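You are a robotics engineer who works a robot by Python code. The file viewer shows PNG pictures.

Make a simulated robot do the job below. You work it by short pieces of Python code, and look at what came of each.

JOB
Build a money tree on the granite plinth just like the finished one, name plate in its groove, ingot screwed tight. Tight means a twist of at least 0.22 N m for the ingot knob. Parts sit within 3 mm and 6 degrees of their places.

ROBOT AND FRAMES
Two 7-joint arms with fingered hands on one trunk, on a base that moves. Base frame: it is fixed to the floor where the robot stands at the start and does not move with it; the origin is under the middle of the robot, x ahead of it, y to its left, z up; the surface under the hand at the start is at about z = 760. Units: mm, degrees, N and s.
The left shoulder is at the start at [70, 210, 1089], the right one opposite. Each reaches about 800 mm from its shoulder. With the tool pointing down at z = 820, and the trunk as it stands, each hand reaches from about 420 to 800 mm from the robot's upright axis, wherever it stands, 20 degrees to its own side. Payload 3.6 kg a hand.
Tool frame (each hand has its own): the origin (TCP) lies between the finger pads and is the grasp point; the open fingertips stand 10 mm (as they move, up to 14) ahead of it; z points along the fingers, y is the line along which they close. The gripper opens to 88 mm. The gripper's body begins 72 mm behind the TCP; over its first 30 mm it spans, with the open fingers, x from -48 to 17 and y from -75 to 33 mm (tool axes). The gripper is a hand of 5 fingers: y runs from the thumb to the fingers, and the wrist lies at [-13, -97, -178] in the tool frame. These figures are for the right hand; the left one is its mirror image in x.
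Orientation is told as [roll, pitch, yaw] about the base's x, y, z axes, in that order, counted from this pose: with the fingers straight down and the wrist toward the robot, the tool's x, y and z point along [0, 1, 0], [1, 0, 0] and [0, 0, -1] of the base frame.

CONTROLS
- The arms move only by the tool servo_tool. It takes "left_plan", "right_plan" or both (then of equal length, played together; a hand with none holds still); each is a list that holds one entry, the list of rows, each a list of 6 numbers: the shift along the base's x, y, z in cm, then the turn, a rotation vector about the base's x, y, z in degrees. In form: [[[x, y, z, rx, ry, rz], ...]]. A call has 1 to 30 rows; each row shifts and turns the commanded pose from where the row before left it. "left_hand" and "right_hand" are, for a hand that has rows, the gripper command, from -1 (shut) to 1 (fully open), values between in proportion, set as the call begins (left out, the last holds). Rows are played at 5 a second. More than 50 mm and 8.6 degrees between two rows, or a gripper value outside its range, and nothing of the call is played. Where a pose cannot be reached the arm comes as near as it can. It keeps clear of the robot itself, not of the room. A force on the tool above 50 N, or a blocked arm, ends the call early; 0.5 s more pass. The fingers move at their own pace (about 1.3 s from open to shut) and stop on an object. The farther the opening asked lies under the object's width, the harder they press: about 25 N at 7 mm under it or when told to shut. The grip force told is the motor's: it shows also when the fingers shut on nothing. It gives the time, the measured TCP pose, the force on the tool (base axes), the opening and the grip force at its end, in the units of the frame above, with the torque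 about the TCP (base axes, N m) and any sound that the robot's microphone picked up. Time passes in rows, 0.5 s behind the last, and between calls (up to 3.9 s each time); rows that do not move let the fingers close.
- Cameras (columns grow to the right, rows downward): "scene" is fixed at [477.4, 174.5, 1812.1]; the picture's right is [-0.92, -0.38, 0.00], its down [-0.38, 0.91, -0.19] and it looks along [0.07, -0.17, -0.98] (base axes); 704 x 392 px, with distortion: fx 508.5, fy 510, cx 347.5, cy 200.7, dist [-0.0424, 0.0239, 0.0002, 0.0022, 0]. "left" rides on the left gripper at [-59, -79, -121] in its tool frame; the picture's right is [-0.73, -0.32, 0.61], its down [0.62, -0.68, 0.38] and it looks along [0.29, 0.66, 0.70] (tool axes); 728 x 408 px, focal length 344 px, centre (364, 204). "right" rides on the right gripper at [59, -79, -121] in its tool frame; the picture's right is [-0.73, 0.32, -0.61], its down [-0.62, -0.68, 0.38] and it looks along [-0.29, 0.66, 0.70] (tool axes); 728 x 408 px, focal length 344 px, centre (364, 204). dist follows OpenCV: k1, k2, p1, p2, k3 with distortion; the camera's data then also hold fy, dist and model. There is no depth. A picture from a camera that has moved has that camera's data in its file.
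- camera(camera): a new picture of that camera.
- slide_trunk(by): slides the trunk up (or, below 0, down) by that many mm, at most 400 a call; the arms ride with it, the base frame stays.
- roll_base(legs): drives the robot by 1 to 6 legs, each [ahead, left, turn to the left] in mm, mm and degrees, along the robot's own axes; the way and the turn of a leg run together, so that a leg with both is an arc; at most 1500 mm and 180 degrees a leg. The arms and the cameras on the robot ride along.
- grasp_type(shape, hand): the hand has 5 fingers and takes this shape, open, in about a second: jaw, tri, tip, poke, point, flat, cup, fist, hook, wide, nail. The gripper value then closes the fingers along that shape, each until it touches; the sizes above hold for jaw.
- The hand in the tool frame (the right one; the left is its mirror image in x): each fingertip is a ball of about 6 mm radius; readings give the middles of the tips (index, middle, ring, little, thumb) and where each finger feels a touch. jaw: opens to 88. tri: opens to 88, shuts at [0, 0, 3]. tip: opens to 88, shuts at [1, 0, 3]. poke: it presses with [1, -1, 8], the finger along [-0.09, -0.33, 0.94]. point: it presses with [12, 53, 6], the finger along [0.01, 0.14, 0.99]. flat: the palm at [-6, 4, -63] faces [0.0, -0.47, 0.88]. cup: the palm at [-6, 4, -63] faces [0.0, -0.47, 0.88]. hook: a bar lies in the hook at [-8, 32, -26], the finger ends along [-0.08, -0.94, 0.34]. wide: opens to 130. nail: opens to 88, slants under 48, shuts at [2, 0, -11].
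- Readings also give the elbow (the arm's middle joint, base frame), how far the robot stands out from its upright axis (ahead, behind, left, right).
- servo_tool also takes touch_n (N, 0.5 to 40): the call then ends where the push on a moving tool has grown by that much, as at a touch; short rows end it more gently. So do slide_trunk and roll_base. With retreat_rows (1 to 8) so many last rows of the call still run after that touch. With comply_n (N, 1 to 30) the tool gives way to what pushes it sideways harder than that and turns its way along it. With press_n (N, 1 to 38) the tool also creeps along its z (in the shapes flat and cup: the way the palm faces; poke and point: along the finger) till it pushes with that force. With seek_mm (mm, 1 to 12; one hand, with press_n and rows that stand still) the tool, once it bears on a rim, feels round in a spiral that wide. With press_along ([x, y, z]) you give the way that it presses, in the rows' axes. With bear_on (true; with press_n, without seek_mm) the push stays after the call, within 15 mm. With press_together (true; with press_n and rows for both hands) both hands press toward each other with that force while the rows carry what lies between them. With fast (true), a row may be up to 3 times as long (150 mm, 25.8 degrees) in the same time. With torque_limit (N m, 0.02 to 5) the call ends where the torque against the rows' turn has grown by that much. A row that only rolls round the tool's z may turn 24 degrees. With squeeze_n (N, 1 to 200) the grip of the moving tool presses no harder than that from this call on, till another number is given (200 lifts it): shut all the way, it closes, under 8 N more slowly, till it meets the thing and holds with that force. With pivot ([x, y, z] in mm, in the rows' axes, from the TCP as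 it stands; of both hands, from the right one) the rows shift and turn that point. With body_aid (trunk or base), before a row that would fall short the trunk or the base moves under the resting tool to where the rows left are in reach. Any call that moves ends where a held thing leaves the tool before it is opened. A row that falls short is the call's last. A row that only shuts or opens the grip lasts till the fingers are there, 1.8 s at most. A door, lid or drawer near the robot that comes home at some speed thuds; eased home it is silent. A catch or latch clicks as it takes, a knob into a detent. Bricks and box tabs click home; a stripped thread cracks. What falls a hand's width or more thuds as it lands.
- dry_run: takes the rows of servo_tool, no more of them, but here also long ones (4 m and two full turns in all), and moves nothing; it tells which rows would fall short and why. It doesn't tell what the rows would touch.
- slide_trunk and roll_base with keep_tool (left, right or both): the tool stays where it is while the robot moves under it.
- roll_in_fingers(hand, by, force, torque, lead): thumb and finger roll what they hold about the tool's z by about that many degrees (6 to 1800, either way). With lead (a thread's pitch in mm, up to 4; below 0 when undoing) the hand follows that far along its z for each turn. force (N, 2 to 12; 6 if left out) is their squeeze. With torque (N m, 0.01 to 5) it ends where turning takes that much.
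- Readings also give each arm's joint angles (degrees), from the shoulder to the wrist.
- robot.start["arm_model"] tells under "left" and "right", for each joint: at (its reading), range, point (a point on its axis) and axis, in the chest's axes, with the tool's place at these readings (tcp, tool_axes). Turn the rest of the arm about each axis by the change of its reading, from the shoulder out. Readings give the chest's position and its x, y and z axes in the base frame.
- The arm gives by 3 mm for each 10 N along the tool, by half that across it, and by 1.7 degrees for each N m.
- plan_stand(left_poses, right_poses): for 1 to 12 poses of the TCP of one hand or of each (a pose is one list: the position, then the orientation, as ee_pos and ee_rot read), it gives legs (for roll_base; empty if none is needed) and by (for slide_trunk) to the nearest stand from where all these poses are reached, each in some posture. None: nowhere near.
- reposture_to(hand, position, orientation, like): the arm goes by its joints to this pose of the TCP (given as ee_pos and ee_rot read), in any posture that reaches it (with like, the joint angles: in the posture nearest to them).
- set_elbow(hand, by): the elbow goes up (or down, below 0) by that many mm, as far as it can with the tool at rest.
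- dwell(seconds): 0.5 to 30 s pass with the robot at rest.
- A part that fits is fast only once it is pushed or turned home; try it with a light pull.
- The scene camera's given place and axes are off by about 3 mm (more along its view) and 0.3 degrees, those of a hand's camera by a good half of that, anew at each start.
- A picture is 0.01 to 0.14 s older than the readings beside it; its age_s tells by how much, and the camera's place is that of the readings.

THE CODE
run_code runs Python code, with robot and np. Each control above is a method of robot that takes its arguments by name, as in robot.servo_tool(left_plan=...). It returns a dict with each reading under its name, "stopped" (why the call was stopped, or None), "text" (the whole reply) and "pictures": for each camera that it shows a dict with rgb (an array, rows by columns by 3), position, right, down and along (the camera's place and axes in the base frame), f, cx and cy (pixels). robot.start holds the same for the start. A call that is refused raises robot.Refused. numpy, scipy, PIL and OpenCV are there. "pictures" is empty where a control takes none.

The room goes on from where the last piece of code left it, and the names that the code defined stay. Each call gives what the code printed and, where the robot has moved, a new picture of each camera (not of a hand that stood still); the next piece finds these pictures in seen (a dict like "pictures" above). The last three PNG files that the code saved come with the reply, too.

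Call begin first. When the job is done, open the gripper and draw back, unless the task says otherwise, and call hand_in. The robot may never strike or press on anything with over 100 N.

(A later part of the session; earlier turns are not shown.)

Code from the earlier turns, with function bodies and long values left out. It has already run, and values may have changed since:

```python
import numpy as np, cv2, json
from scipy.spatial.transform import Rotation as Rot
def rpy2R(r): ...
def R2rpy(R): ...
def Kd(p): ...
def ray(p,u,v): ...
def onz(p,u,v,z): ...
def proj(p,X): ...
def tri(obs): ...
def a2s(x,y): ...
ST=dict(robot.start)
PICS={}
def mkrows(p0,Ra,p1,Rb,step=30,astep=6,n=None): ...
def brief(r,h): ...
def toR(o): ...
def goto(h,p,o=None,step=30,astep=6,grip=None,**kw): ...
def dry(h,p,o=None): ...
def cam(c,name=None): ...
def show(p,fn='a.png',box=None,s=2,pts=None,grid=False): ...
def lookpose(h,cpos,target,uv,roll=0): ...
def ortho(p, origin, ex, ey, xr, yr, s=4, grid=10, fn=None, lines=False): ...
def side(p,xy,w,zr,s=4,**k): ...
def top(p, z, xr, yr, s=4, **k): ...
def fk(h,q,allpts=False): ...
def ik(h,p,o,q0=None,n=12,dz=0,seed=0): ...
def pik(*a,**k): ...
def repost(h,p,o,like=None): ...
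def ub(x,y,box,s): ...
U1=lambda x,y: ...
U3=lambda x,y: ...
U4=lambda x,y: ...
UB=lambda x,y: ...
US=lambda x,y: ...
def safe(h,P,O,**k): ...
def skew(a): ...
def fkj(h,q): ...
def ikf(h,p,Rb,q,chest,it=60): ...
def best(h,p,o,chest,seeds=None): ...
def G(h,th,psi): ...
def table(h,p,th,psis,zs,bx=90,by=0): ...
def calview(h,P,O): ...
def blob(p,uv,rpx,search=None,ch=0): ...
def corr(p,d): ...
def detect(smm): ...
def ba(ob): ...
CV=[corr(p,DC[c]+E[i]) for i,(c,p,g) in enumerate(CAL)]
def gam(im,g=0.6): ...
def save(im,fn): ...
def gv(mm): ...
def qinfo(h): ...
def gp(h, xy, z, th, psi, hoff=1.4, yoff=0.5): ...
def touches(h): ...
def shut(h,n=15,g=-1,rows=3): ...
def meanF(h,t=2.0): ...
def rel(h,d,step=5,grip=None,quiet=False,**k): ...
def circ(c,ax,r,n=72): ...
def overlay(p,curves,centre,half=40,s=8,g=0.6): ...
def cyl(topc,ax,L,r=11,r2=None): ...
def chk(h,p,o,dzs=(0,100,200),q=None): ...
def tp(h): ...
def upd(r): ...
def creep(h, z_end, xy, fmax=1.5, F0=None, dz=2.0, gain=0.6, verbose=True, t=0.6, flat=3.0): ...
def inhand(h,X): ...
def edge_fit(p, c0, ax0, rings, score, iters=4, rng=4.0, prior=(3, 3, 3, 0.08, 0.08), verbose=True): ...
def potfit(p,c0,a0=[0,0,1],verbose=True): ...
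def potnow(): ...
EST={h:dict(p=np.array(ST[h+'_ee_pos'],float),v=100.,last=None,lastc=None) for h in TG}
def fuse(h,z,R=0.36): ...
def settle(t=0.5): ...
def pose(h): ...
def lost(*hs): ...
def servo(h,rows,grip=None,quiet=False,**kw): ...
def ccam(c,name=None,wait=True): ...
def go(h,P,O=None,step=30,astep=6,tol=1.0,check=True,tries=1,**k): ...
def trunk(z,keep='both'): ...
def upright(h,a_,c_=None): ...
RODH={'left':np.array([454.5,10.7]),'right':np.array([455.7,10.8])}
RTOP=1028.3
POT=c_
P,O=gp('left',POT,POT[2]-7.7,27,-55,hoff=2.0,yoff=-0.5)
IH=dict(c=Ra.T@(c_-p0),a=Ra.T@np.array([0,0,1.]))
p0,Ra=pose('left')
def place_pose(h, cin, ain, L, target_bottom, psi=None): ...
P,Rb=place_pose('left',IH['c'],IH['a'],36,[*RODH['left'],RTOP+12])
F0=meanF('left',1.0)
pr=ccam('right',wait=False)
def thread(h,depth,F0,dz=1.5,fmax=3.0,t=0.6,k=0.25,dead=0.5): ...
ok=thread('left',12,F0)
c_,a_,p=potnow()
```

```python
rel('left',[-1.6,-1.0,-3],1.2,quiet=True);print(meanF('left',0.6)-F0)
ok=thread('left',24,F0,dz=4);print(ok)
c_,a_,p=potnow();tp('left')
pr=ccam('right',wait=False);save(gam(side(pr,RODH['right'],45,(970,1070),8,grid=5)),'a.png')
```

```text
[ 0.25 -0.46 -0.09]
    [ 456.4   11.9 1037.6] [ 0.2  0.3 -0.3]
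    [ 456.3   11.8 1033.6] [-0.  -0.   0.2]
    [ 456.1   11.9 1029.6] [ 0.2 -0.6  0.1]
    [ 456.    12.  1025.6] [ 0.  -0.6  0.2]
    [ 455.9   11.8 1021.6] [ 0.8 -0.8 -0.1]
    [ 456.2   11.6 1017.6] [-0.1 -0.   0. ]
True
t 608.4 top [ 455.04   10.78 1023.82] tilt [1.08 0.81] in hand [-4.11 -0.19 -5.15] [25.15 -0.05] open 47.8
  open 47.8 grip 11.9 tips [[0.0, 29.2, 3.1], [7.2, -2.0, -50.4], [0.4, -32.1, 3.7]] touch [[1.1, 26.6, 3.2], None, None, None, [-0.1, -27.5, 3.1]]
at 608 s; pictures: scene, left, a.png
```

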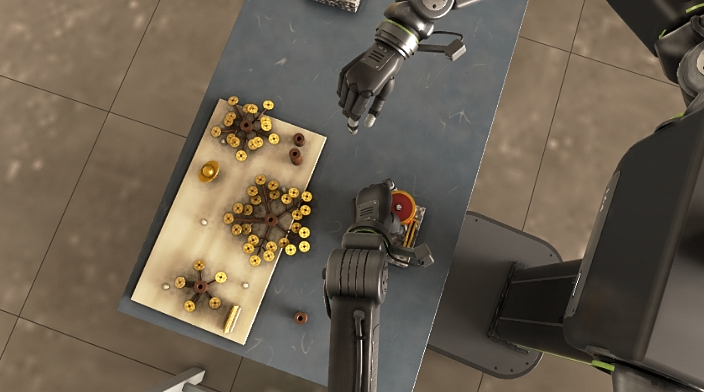

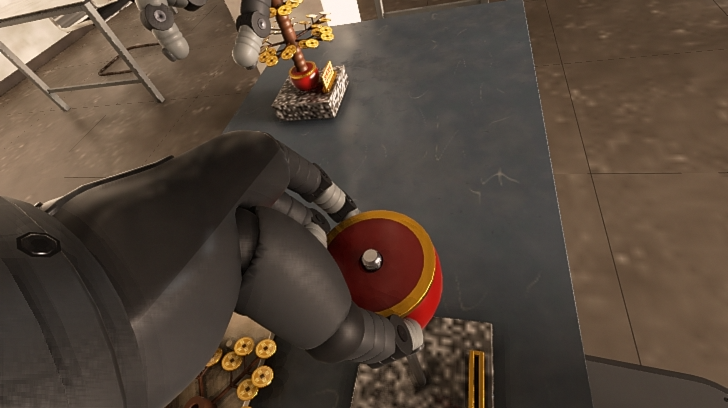

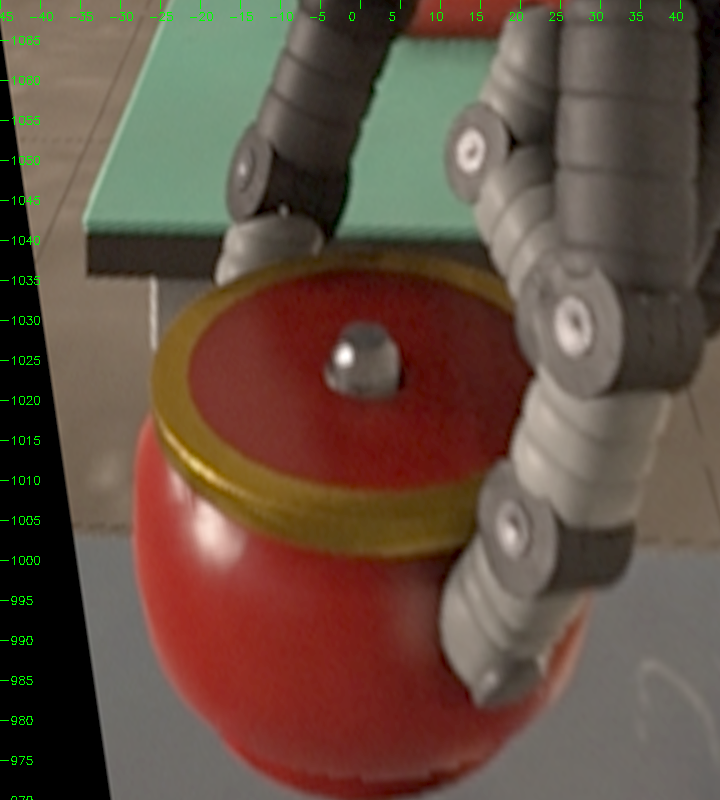

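```python
def slide(h,total,F0,seg=30,tn=3.0,k=0.25,dead=0.7):
    done=0
    while done<total-0.5:
        d=min(seg,total-done);z0=ST['chest position'][2]
        r=upd(robot.slide_trunk(by=-float(d),touch_n=tn))
        for g in EST: EST[g]['p'][2]-=d;EST[g]['v']+=0.2
        if r['stopped']: lost()
        F=meanF(h,0.8)-F0;done+=d if not r['stopped'] else z0-ST['chest position'][2]
        print('   ',EST[h]['p'].round(1),F.round(1),ST[h+'_opening'],r['stopped'])
        if r['stopped'] or F[2]>2.5: return False
        if np.hypot(*F[:2])>dead: rel(h,[*np.clip(F[:2]*k,-.8,.8),0],5,quiet=True)
    return True
ok=slide('left',180,F0);c_,a_,p=potnow();tp('left');qinfo('left')
```

```text
[456.2  11.7 987.6] [-0.4 -0.5 -0.2] 46.8 None
    [455.7  11.5 957.6] [-0.2 -0.1  0. ] 47.5 None
    [455.5  11.2 927.2] [ 0.3 -0.4  0. ] 47.5 None
    [455.4  11.2 897.4] [-0.5  0.2 -0.1] 46.8 None
    [456.   11.1 867.7] [-0.5 -1.  -0.3] 47.4 None
    [455.6  11.1 837.4] [-0.2  0.2 -0.5] 47.4 None
t 629.4 top [454.74  10.51 843.4 ] tilt [0.6  0.38] in hand [-3.91 -0.29 -4.7 ] [25.58  0.26] open 47.4
  open 47.4 grip 12.2 tips [[1.7, 28.8, 2.1], [7.2, -2.0, -50.4], [-0.3, -32.2, 3.4]] touch [[1.6, 25.9, 2.4], None, None, None, [0.3, -28.5, 2.6]]
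  q [51.8, 46.4, -67.8, 123.3, 77.9, -55.2, 20.7] elbow [347.7, 408.9, 964.4] chest [92.4, -6.5, 1098.4]
at 629 s; pictures: scene, right, left
```

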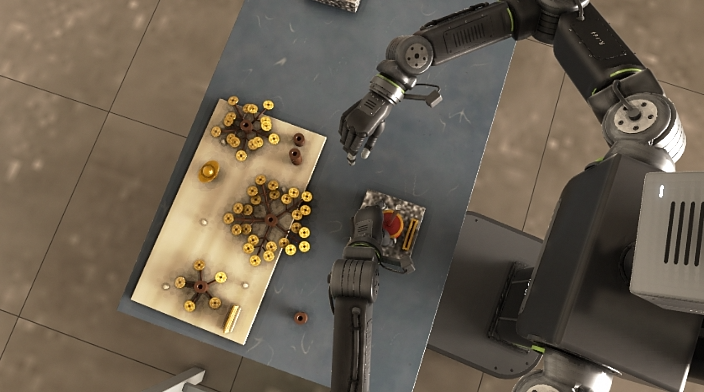

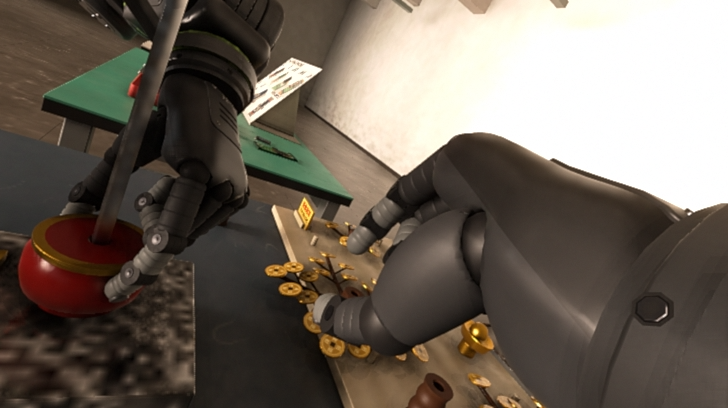

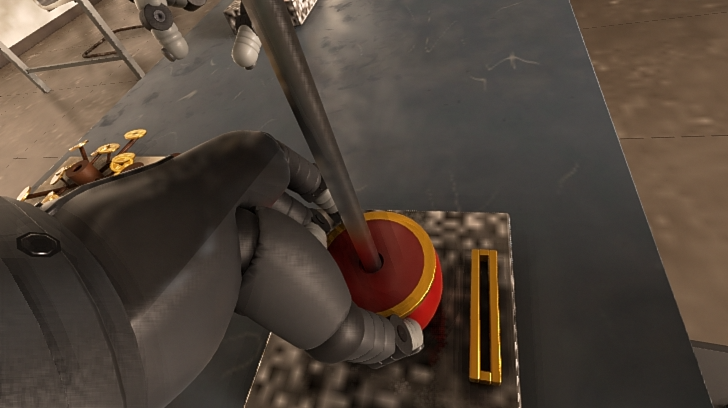

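```python
def hdir(h):
    z=pose(h)[1][:,2].copy();z[2]=0;return z/np.linalg.norm(z)
rel('left',[0,0,-6],2,quiet=True);settle()
r=rel('left',[0,0,-6],0.7,touch_n=1.8);print(meanF('left',1.0)-F0)
servo('left',[[0]*6]*6,grip=gv(70),quiet=True);c_,a_,p=potnow()
rel('left',[0,0,25],6,quiet=True);rel('left',-hdir('left')*70+[0,0,20],15);settle()
pl=ccam('left');pr=ccam('right')
save(gam(side(pr,RODH['right'],45,(770,870),8,grid=5)),'a.png')
save(gam(top(p,806.5,(380,440),(-40,50),12,grid=5)),'b.png');PICS['groove1']=p;PICS['groove2']=pl
```

```text
left pos [454.9, 11.8, 828.9] rot [-26.4, -0.2, -54.9] F [1.4, -0.9, 0.0] T [-0.03, 0.0, 0.04] open 46.2 grip 11.9 stop stopped in row 6 (left hand): the force on the tool changed by as much as was asked; the commanded pose now lies on the row's line, as far along as the tool got
[0.52 0.06 0.65]
t 636.3 top [454.35  10.81 834.42] tilt [-0.14  0.2 ] in hand [-3.91 -0.38 -4.31] [26.4  -0.16] open 69.5
left pos [512.6, 52.4, 873.6] rot [-26.4, -0.2, -54.9] F [0.2, -0.2, -1.1] T [-0.01, -0.02, 0.0] open 69.5 grip 0.2 stop None
at 641 s; pictures: scene, left, a.png, b.png
```

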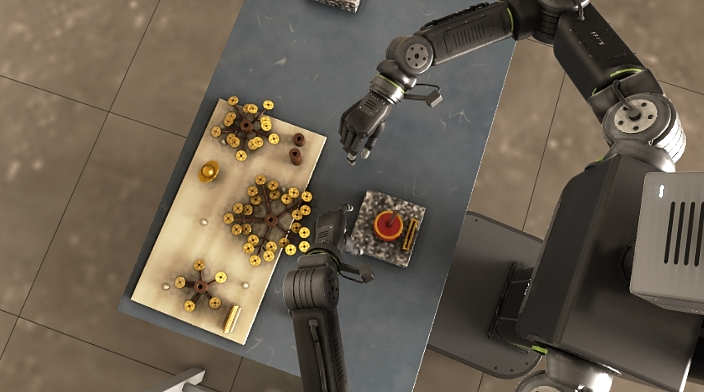

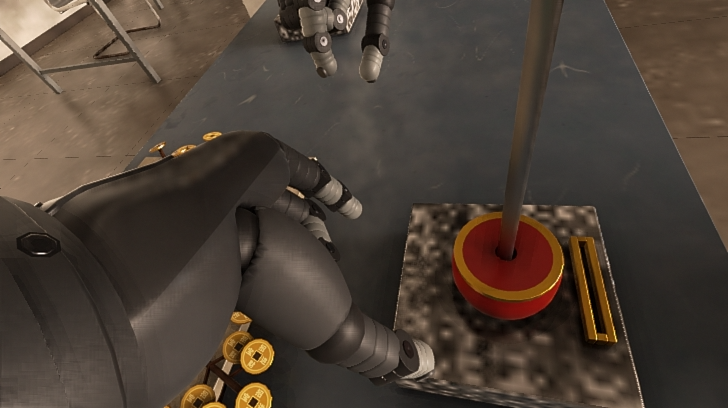

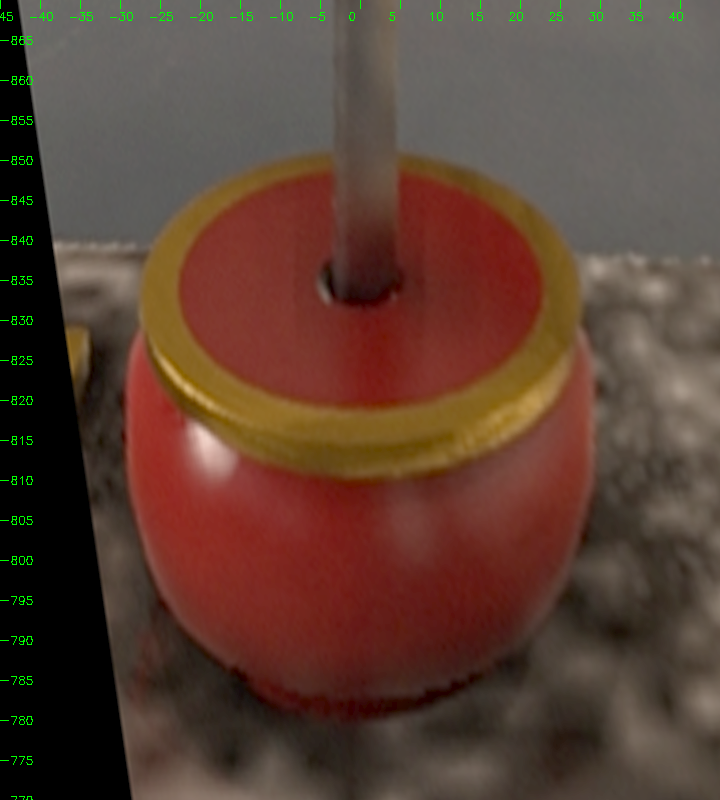

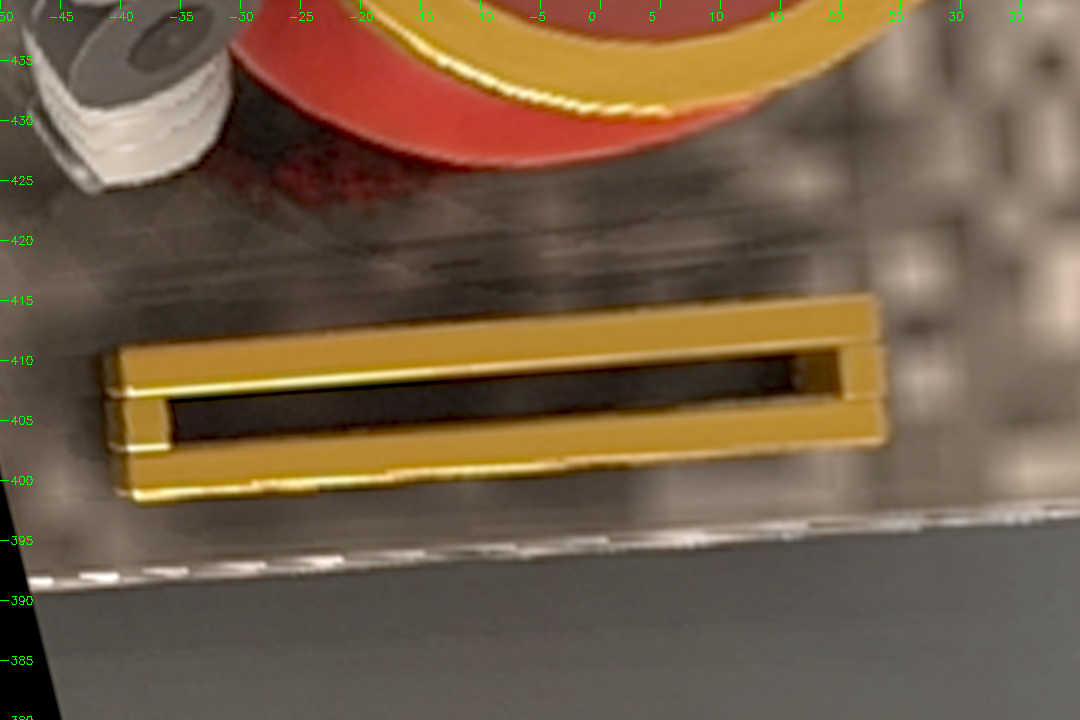

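```python
go('left',[560,170,900],G('left',30,-25),tol=4)
upd(robot.grasp_type(shape='tri',hand='left'))
go('left',[630,335,860],G('left',30,5),tol=3,grip=gv(24));qinfo('left');v1=ccam('left')
go('left',[670,350,850],G('left',30,-5),tol=3);v2=ccam('left')
show(v1,'a.png',(380,150,680,408),4,grid=20);show(v2,'b.png',(380,150,680,408),4,grid=20);
```

```text
left est [559.  169.3 900.4] rot [-29.6, 0.5, -24.9] F [0.12, 0.26, 0.2] open 69.5 grip 0.0
left est [632.6 335.3 859.2] rot [-30.1, -0.1, 5.0] F [0.31, 0.02, 0.19] open 23.7 grip 0.1
  q [46.3, 75.6, -54.5, 97.5, 90.1, -38.7, 28.8] elbow [244.3, 495.1, 1042.4] chest [91.9, -6.7, 1098.6]
left est [669.7 350.1 850. ] rot [-30.1, -0.1, -4.7] F [0.0, -0.1, -0.22] open 23.7 grip 0.0
at 649 s; pictures: scene, left, a.png, b.png
```

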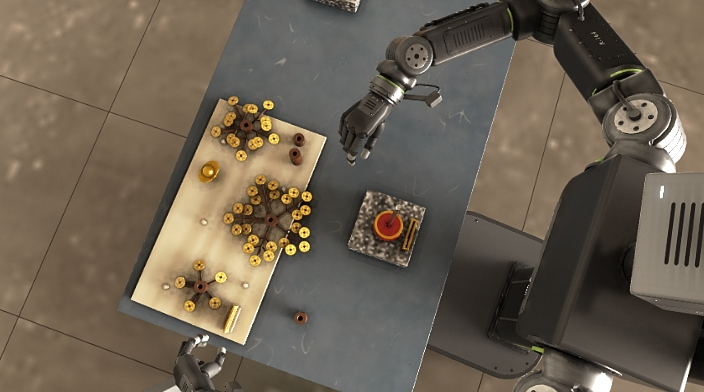

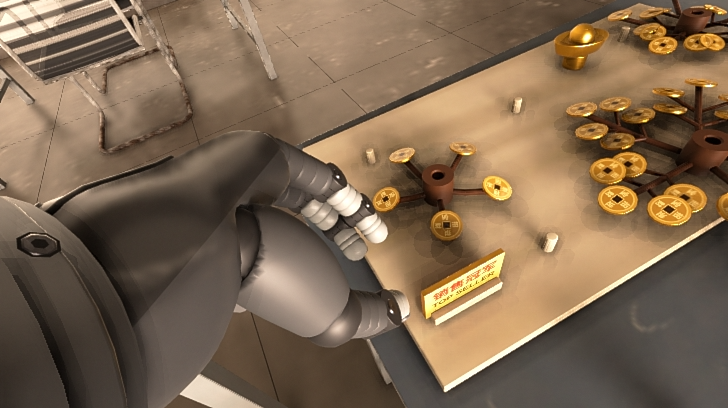

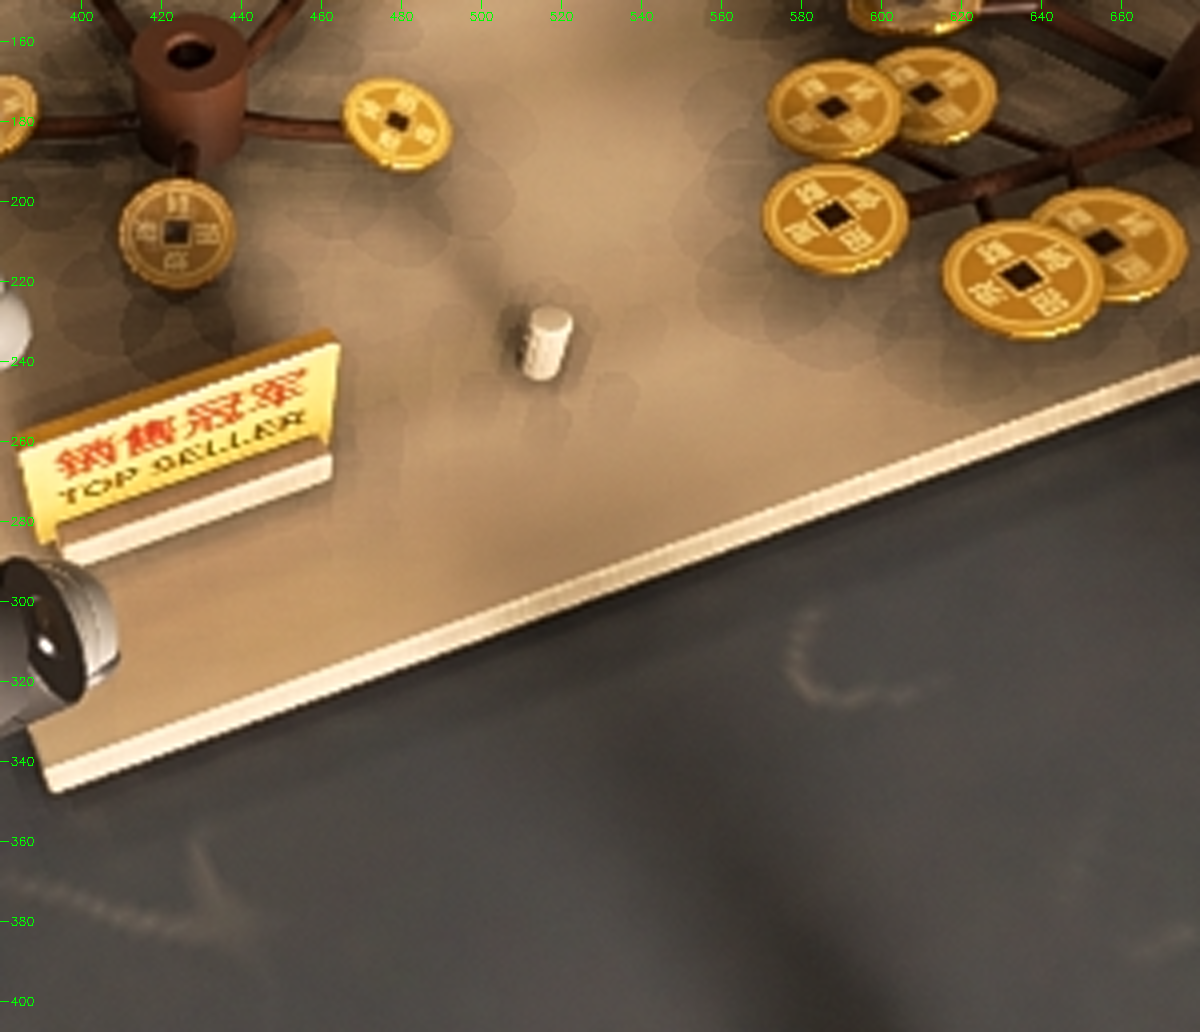

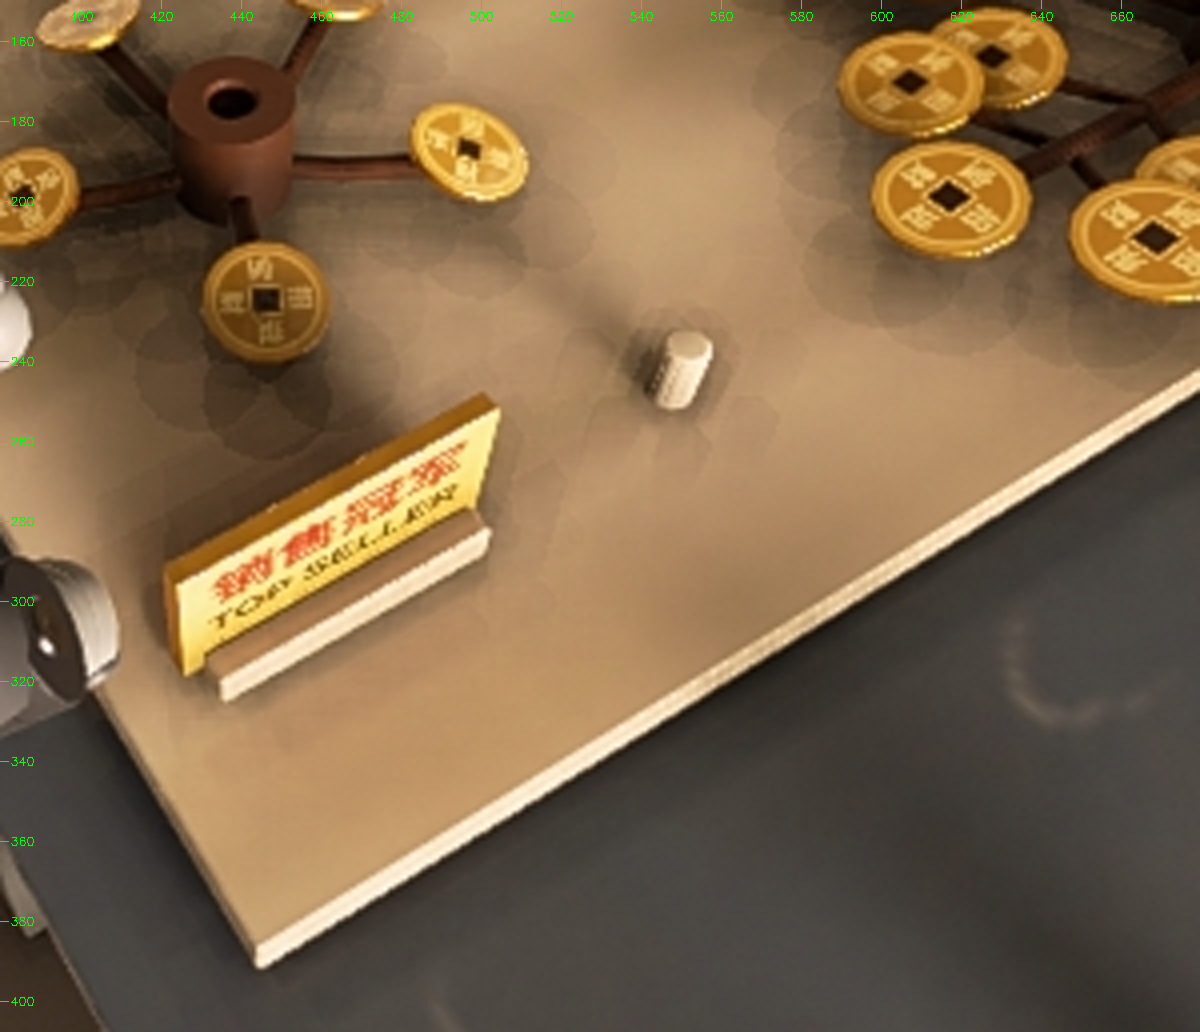

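```python
A=lambda x,y:(v1,)+ub(x,y,(380,150),4);B=lambda x,y:(v2,)+ub(x,y,(380,150),4)
PL={}
for k,o in {'ftl':[A(19,453),B(175,588)],'ftr':[A(340,346),B(502,410)],'btr':[A(329,328),B(484,392)],'fbl':[A(40,544),B(186,676)]}.items():
    PL[k],e=tri(o);print(k,PL[k],e)
d=PL['ftl']-PL['ftr'];print(np.linalg.norm(d),np.degrees(np.arctan2(d[1],d[0]))-90,PL['ftl']-PL['fbl'],PL['btr']-PL['ftr'])
g1,g2=PICS['groove1'],PICS['groove2']
save(np.vstack([gam(top(g,806.0,(390,425),(-32,48),14,grid=5)) for g in (g1,g2,CV[9])]),'a.png');print(g1['position'],g2['position'],CV[9]['position'])
```

```text
ftl [666.41 326.36 804.68] [0.01, 0.01]
ftr [667.91 271.84 805.04] [0.2, 0.2]
btr [671.56 272.1  805.23] [0.12, 0.12]
fbl [665.11 326.35 776.52] [0.17, 0.17]
54.549507457476416 1.5755147452237992 [ 1.3   0.02 28.16] [3.65 0.26 0.19]
[408.3   76.71 963.31] [ 465.35  117.83 1009.14] [ 538.62 -193.53 1090.71]
at 649 s; pictures: a.png
```

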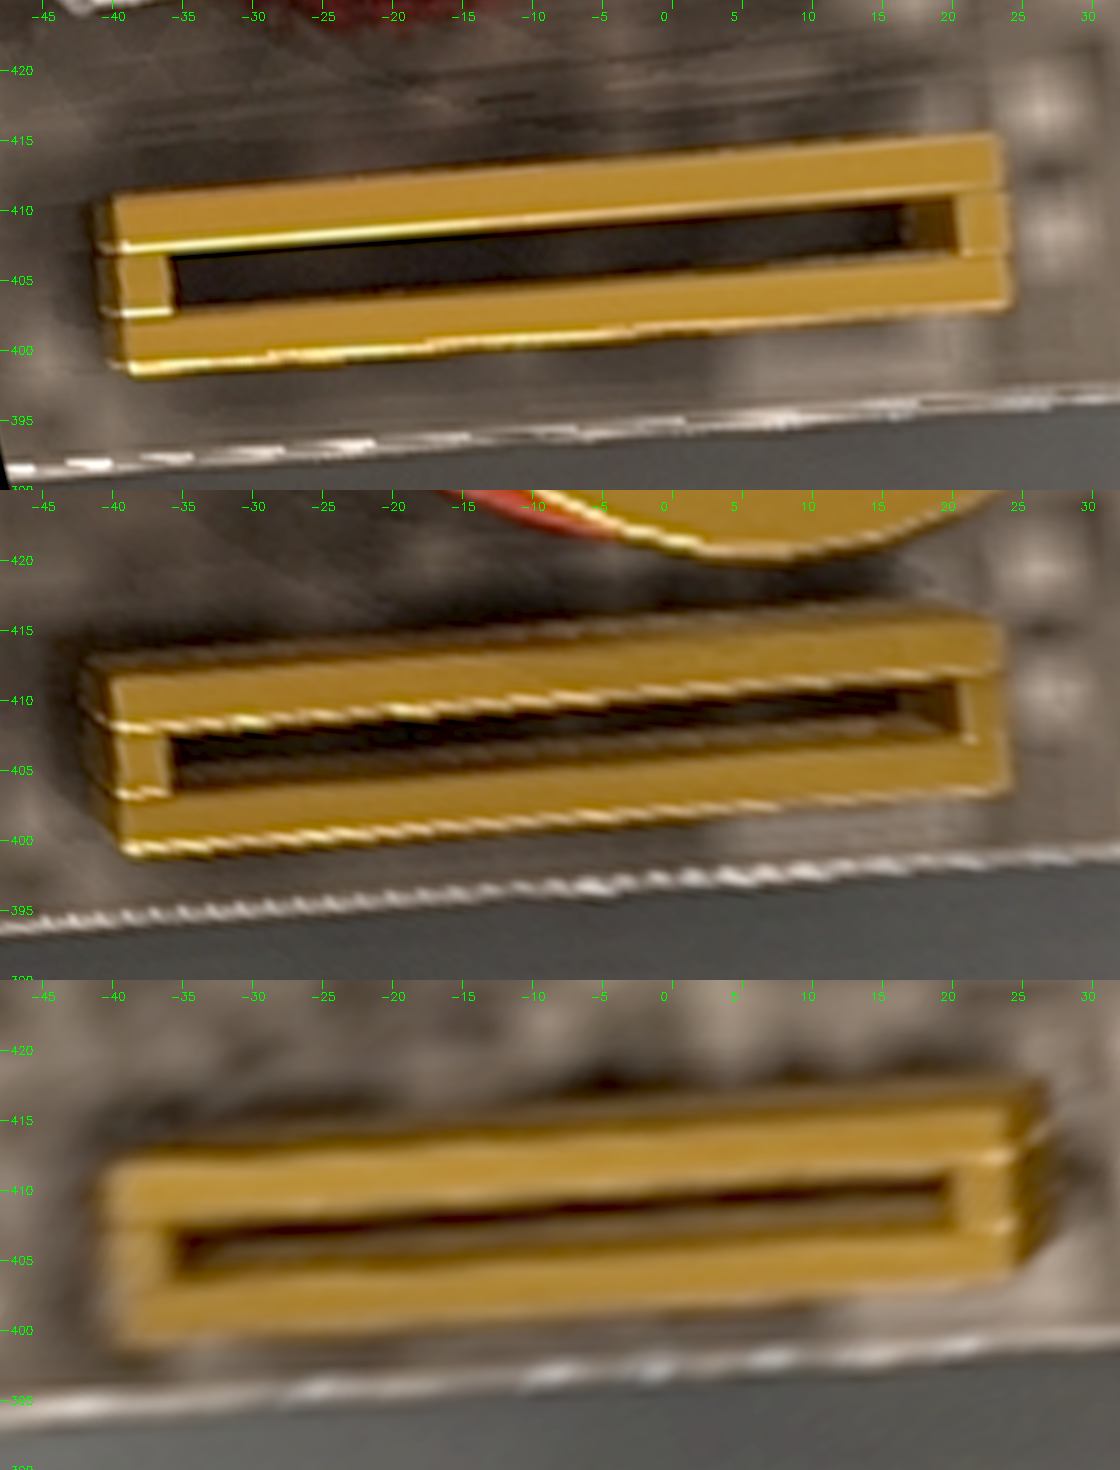

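```python
go('left',[620,290,850],[-5,-25,15],tol=3);v3=ccam('left');print(v3['position'])
uv=proj(v3,(PL['ftl']+PL['ftr'])/2-[0,0,15]);box=(int(uv[0]-80),int(uv[1]-70),int(uv[0]+80),min(408,int(uv[1]+70)));print(box)
show(v3,'a.png',box,7,grid=10,pts=proj(v3,list(PL.values())));
```

```text
left est [617.8 289.7 849.6] rot [-4.7, -24.8, 14.8] F [-0.02, -0.01, 0.27] open 23.9 grip 0.1
[509.71 208.57 929.23]
(347, 205, 507, 345)
at 652 s; pictures: scene, left, a.png
```

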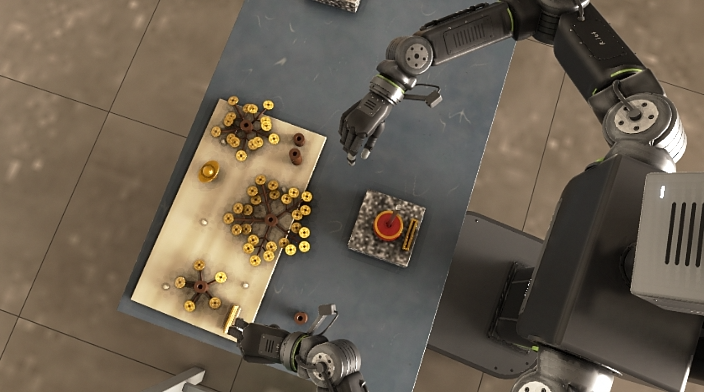

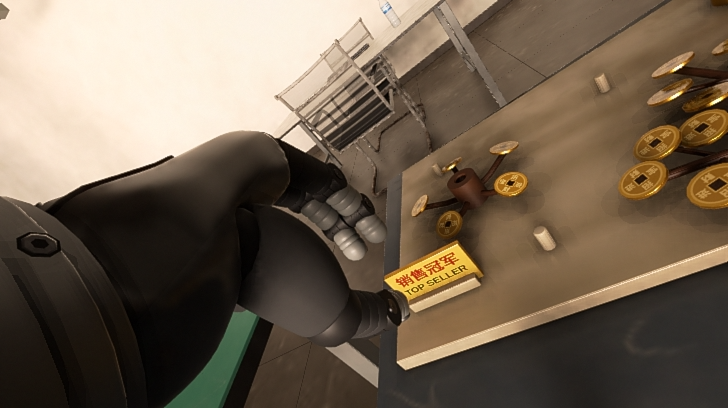

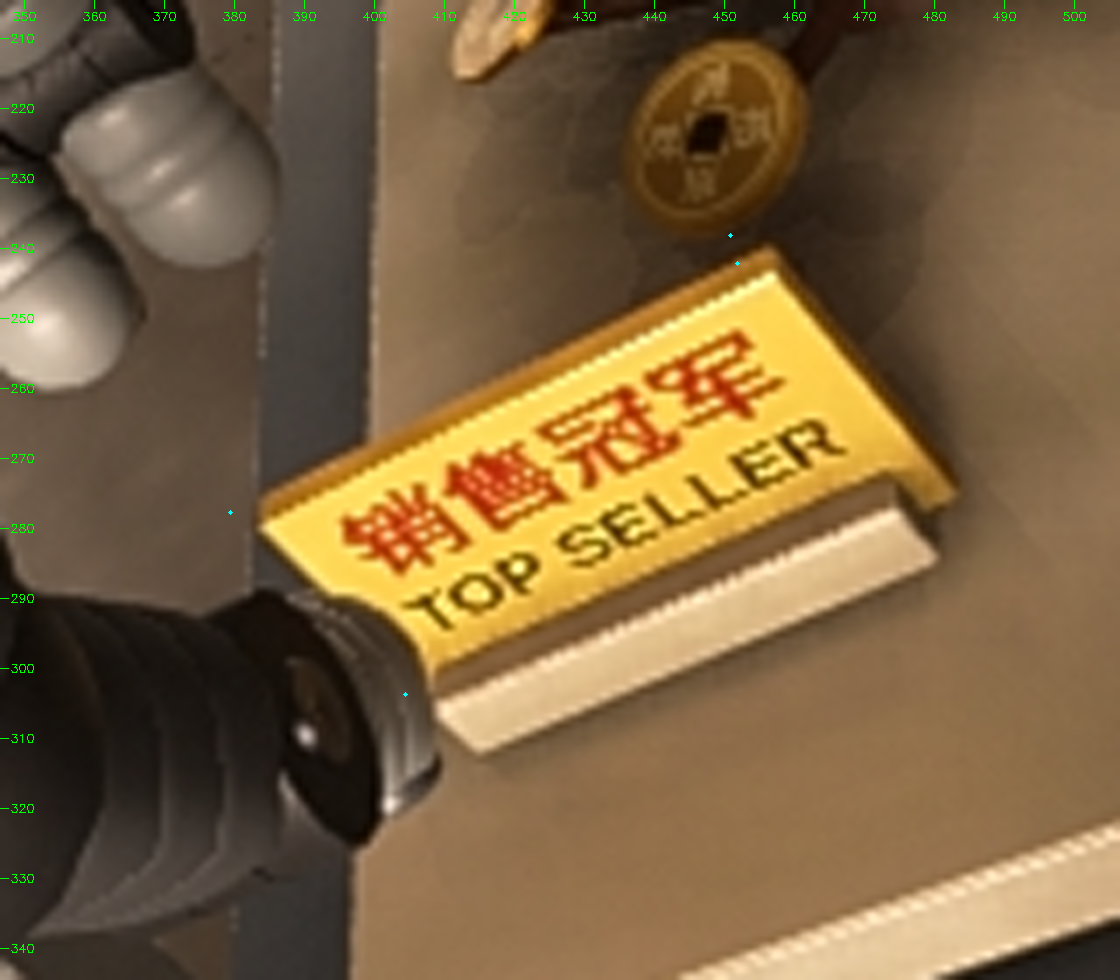

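```python
C=lambda x,y:(v3,)+ub(x,y,box[:2],7)
for k,o in {'ftl':[A(19,453),B(175,588),C(259,522)],'ftr':[A(340,346),B(502,410),C(774,269)],'btr':[A(329,328),B(484,392),C(768,245)],'fbr':[A(329,445),C(952,497)]}.items():
    PL[k],e=tri(o);print(k,PL[k],e)
d=PL['ftl']-PL['ftr'];print(np.linalg.norm(d),np.degrees(np.arctan2(d[1],d[0]))-90,PL['ftr']-PL['fbr'],PL['btr']-PL['ftr'])
```

```text
ftl [668.07 325.93 801.18] [0.47, 0.34, 0.26]
ftr [669.69 270.33 801.56] [0.51, 0.44, 0.14]
btr [673.42 270.58 801.5 ] [0.52, 0.47, 0.34]
fbr [670.07 271.01 769.66] [0.35, 0.35]
55.62456910028221 1.665365106785515 [-0.38 -0.68 31.9 ] [ 3.73  0.25 -0.06]
at 652 s; pictures: none, as the robot has not moved
```

```python
def box_edges(c,Rm,dims,n=14):
    dx,dy,dz=np.array(dims)/2;E=[]
    V=lambda a,b,c_:np.array([a*dx,b*dy,c_*dz])
    for s in (-1,1):
        for t in (-1,1):
            for e0,e1 in ((V(-1,s,t),V(1,s,t)),(V(s,-1,t),V(s,1,t)),(V(s,t,-1),V(s,t,1))):
                m=max(2,int(np.linalg.norm(e1-e0)/2.5));E.append(c+(Rm@np.linspace(e0,e1,m).T).T)
    return E
Rz=lambda a:Rot.from_euler('z',a,degrees=True).as_matrix()
PLC=np.array([670.7,298.2,785.4]);PLR=Rz(1.7);PLD=(3.5,55.3,32)
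O=G('left',30,1.7);Rr=rpy2R(O);P=PLC+PLR@[0,14,6]-Rr@[0,-1.2,2.6]
go('left',P+[0,0,40],O,grip=gv(18),tol=1.5)
go('left',P+[0,0,18],O,step=8,tol=1)
p=ccam('left');o1=overlay(p,box_edges(PLC,PLR,PLD),PLC,80,4)
go('left',P,O,step=3,touch_n=3,tries=0)
p=ccam('left');o2=overlay(p,box_edges(PLC,PLR,PLD),PLC,80,4);save(np.hstack([o1,o2]),'a.png');tp('left')
```

```text
left est [672.6 312.6 833.5] rot [-30.0, -0.1, 1.6] F [-0.23, -0.08, -0.47] open 16.9 grip 0.0
left est [671.6 313.8 811.5] rot [-29.9, -0.1, 1.6] F [0.61, 0.05, 0.07] open 16.9 grip 0.1
left est [671.5 313.2 793.5] rot [-30.2, 0.4, 1.7] F [0.3, 0.11, 0.05] open 16.9 grip 0.2
  open 16.9 grip 0.1 tips [[-7.0, 15.2, 3.8], [7.2, 14.9, 4.1], [0.7, -16.6, 2.6]] touch None
at 660 s; pictures: scene, left, a.png
```

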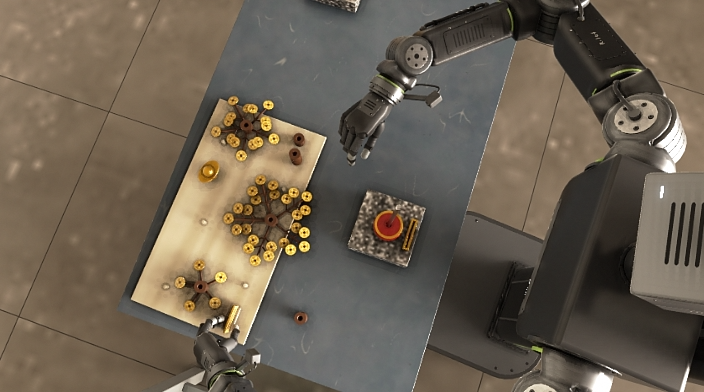

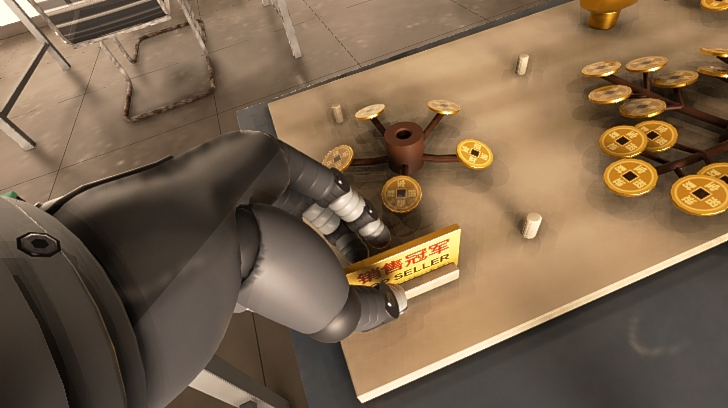

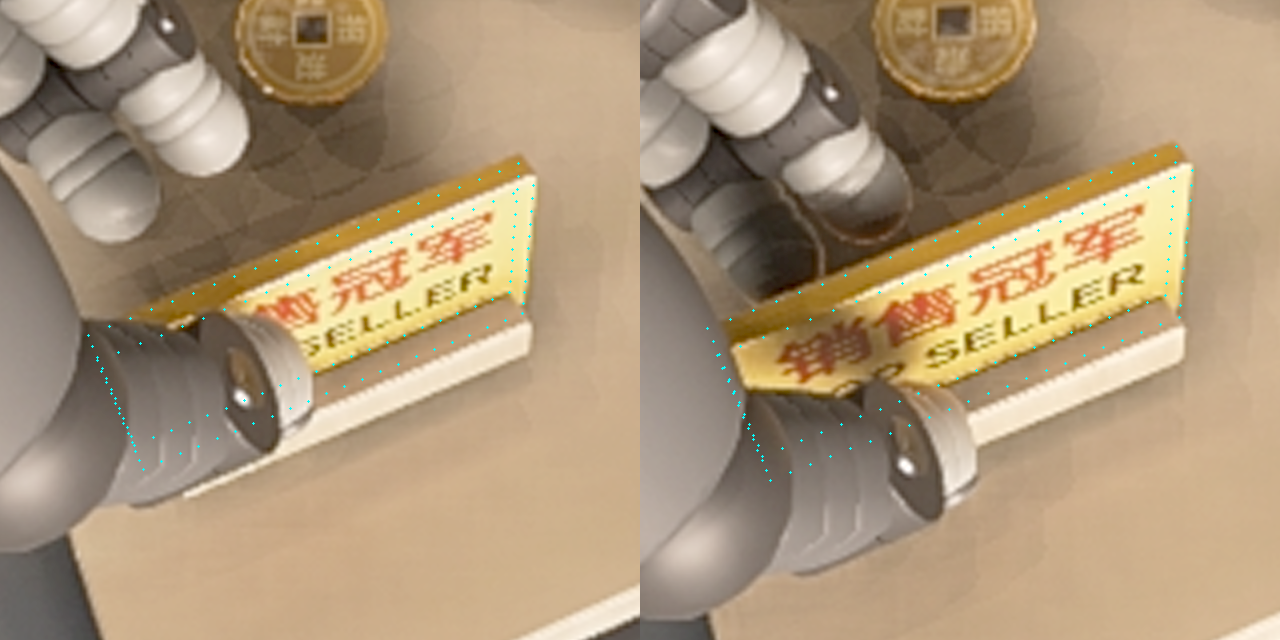

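```python
for w in (11,6): servo('left',[[0]*6]*5,grip=gv(w),quiet=True);tp('left')
shut('left',8,rows=5);print(meanF('left',1))
pA=ccam('left')
rel('left',[0,0,14],2);print(meanF('left',1));tp('left');pB=ccam('left')
save(np.hstack([gam(show(q_,'c.png',(330,200,480,330),5),0.8) for q_ in (pA,pB)]),'a.png')
```

```text
open 11.9 grip 0.0 tips [[-7.1, 12.5, 2.6], [6.8, 12.4, 2.9], [-0.4, -11.4, 2.7]] touch None
  open 4.9 grip 1.1 tips [[-7.5, 8.3, 2.6], [8.5, 7.8, 2.2], [0.6, -6.6, 1.8]] touch [[-7.2, 2.7, 3.0], None, None, None, [0.2, -1.3, 2.1]]
left pos [671.9, 312.1, 792.3] rot [-30.2, 0.4, 1.7] F [1.0, 0.2, 0.1] T [-0.03, 0.02, -0.02] open 4.5 grip 7.9 stop None
  tips [[-7.5, 8.3, 2.6], [6.5, 6.9, 3.2], [20.6, -3.8, -54.6], [30.5, -4.1, -59.6], [0.4, -4.8, 0.8]]
left_touch: [[-7.9, 3.4, 2.8], [6.5, 2.5, 2.8], -, -, [0.7, -0.9, 1.9]]
[-0.07 -0.3   0.12]
left pos [671.6, 313.0, 808.7] rot [-30.1, 0.4, 1.7] F [0.4, -0.3, -0.7] T [0.0, 0.01, 0.02] open 4.4 grip 8.4 stop None
[ 0.04 -0.07 -0.55]
  open 4.4 grip 8.1 tips [[-7.5, 8.3, 2.6], [6.5, 6.9, 3.2], [0.4, -4.8, 0.8]] touch [[-7.0, 3.8, 2.7], [7.6, 2.8, 1.6], None, None, [-0.3, -1.2, 1.3]]
at 670 s; pictures: scene, left, c.png, a.png
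```

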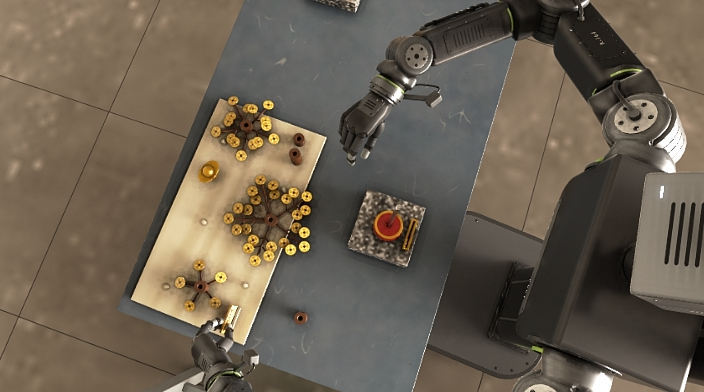

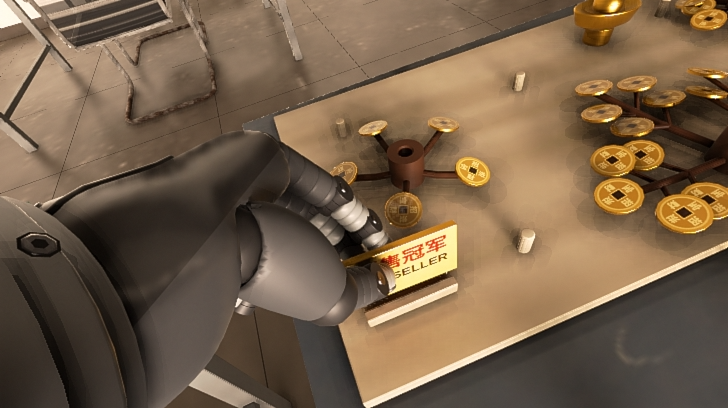

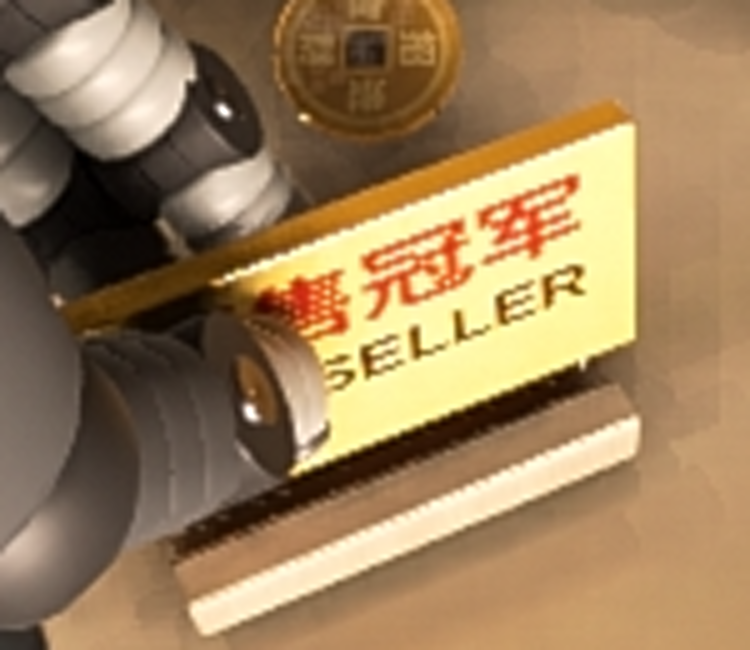

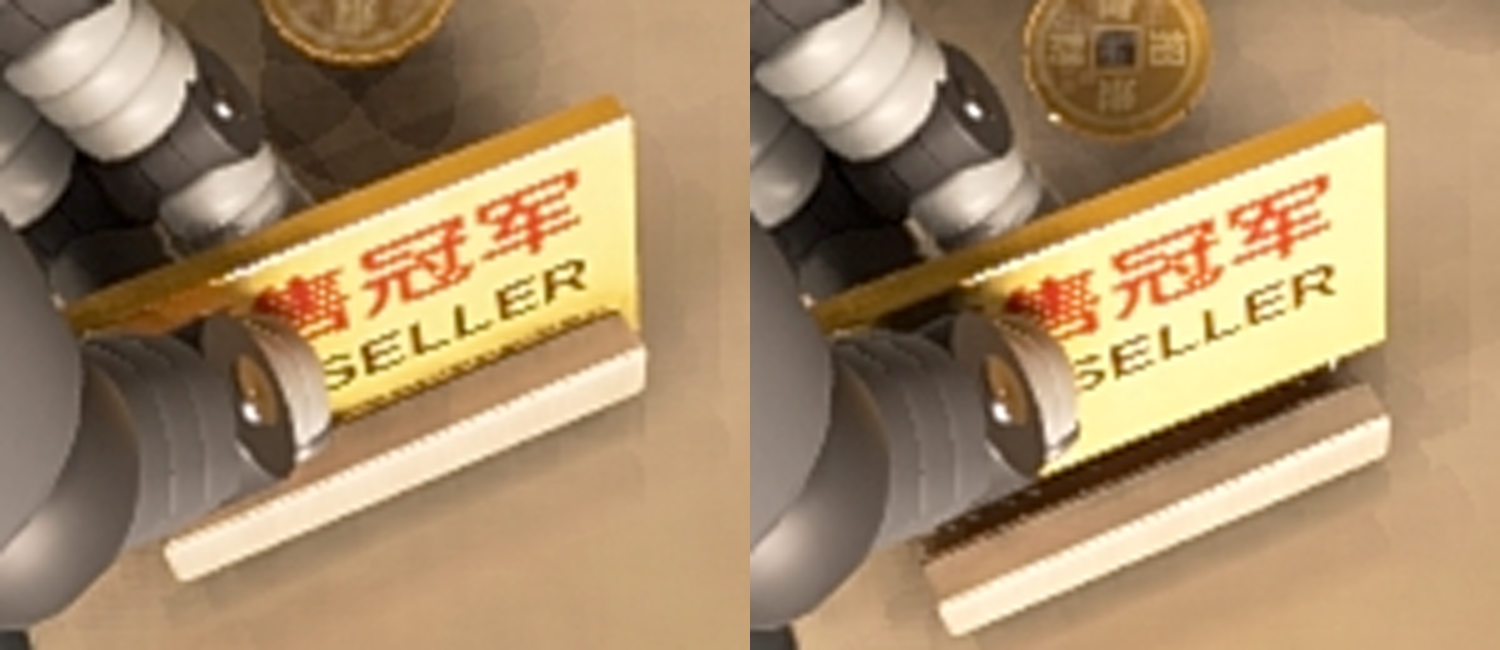

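```python
chk('left',[408,22,823],G('left',30,4),(100,170,240,290))
chk('left',[408,22,860],G('left',30,4),(170,240,290))
go('left',[660,310,835],None,step=8,tol=4)
go('left',[500,170,850],None,step=20,tol=4);tp('left');qinfo('left')
```

```text
left
     [408  22 823]
     [-30   0   4]
     dz100: m9 [ -8  33 -47 135  -6 -62  75] ez931
     dz170: m23 [ -9  33 -49 121 -12 -49  79] ez1000
     dz240: m38 [-11  28 -49 106 -17 -37  82] ez1060
     dz290: m46 [-11  23 -46  94 -20 -27  81] ez1100
left
     [408  22 860]
     [-30   0   4]
     dz170: m15 [ -9  34 -48 129  -9 -56  77] ez1002
     dz240: m29 [-10  31 -49 115 -14 -44  81] ez1066
     dz290: m41 [-11  27 -48 103 -18 -34  82] ez1108
left est [660.7 310.1 835.5] rot [-30.2, 0.5, 1.7] F [-0.09, 0.19, -0.4] open 4.4 grip 7.6
left est [500.3 171.2 851.1] rot [-30.3, 0.2, 1.8] F [-0.21, 0.03, -0.66] open 3.8 grip 8.1
  open 3.8 grip 8.1 tips [[-7.5, 8.3, 2.6], [6.5, 6.9, 3.2], [-0.6, -4.9, 1.8]] touch [[-6.5, 4.3, 3.3], [6.4, 2.7, 2.8], None, None, [-0.5, -1.0, 2.0]]
  q [42.0, 79.3, -62.3, 138.7, 42.0, -43.4, 84.1] elbow [224.8, 499.9, 1044.6] chest [91.7, -6.0, 1094.4]
at 675 s; pictures: scene, left
```

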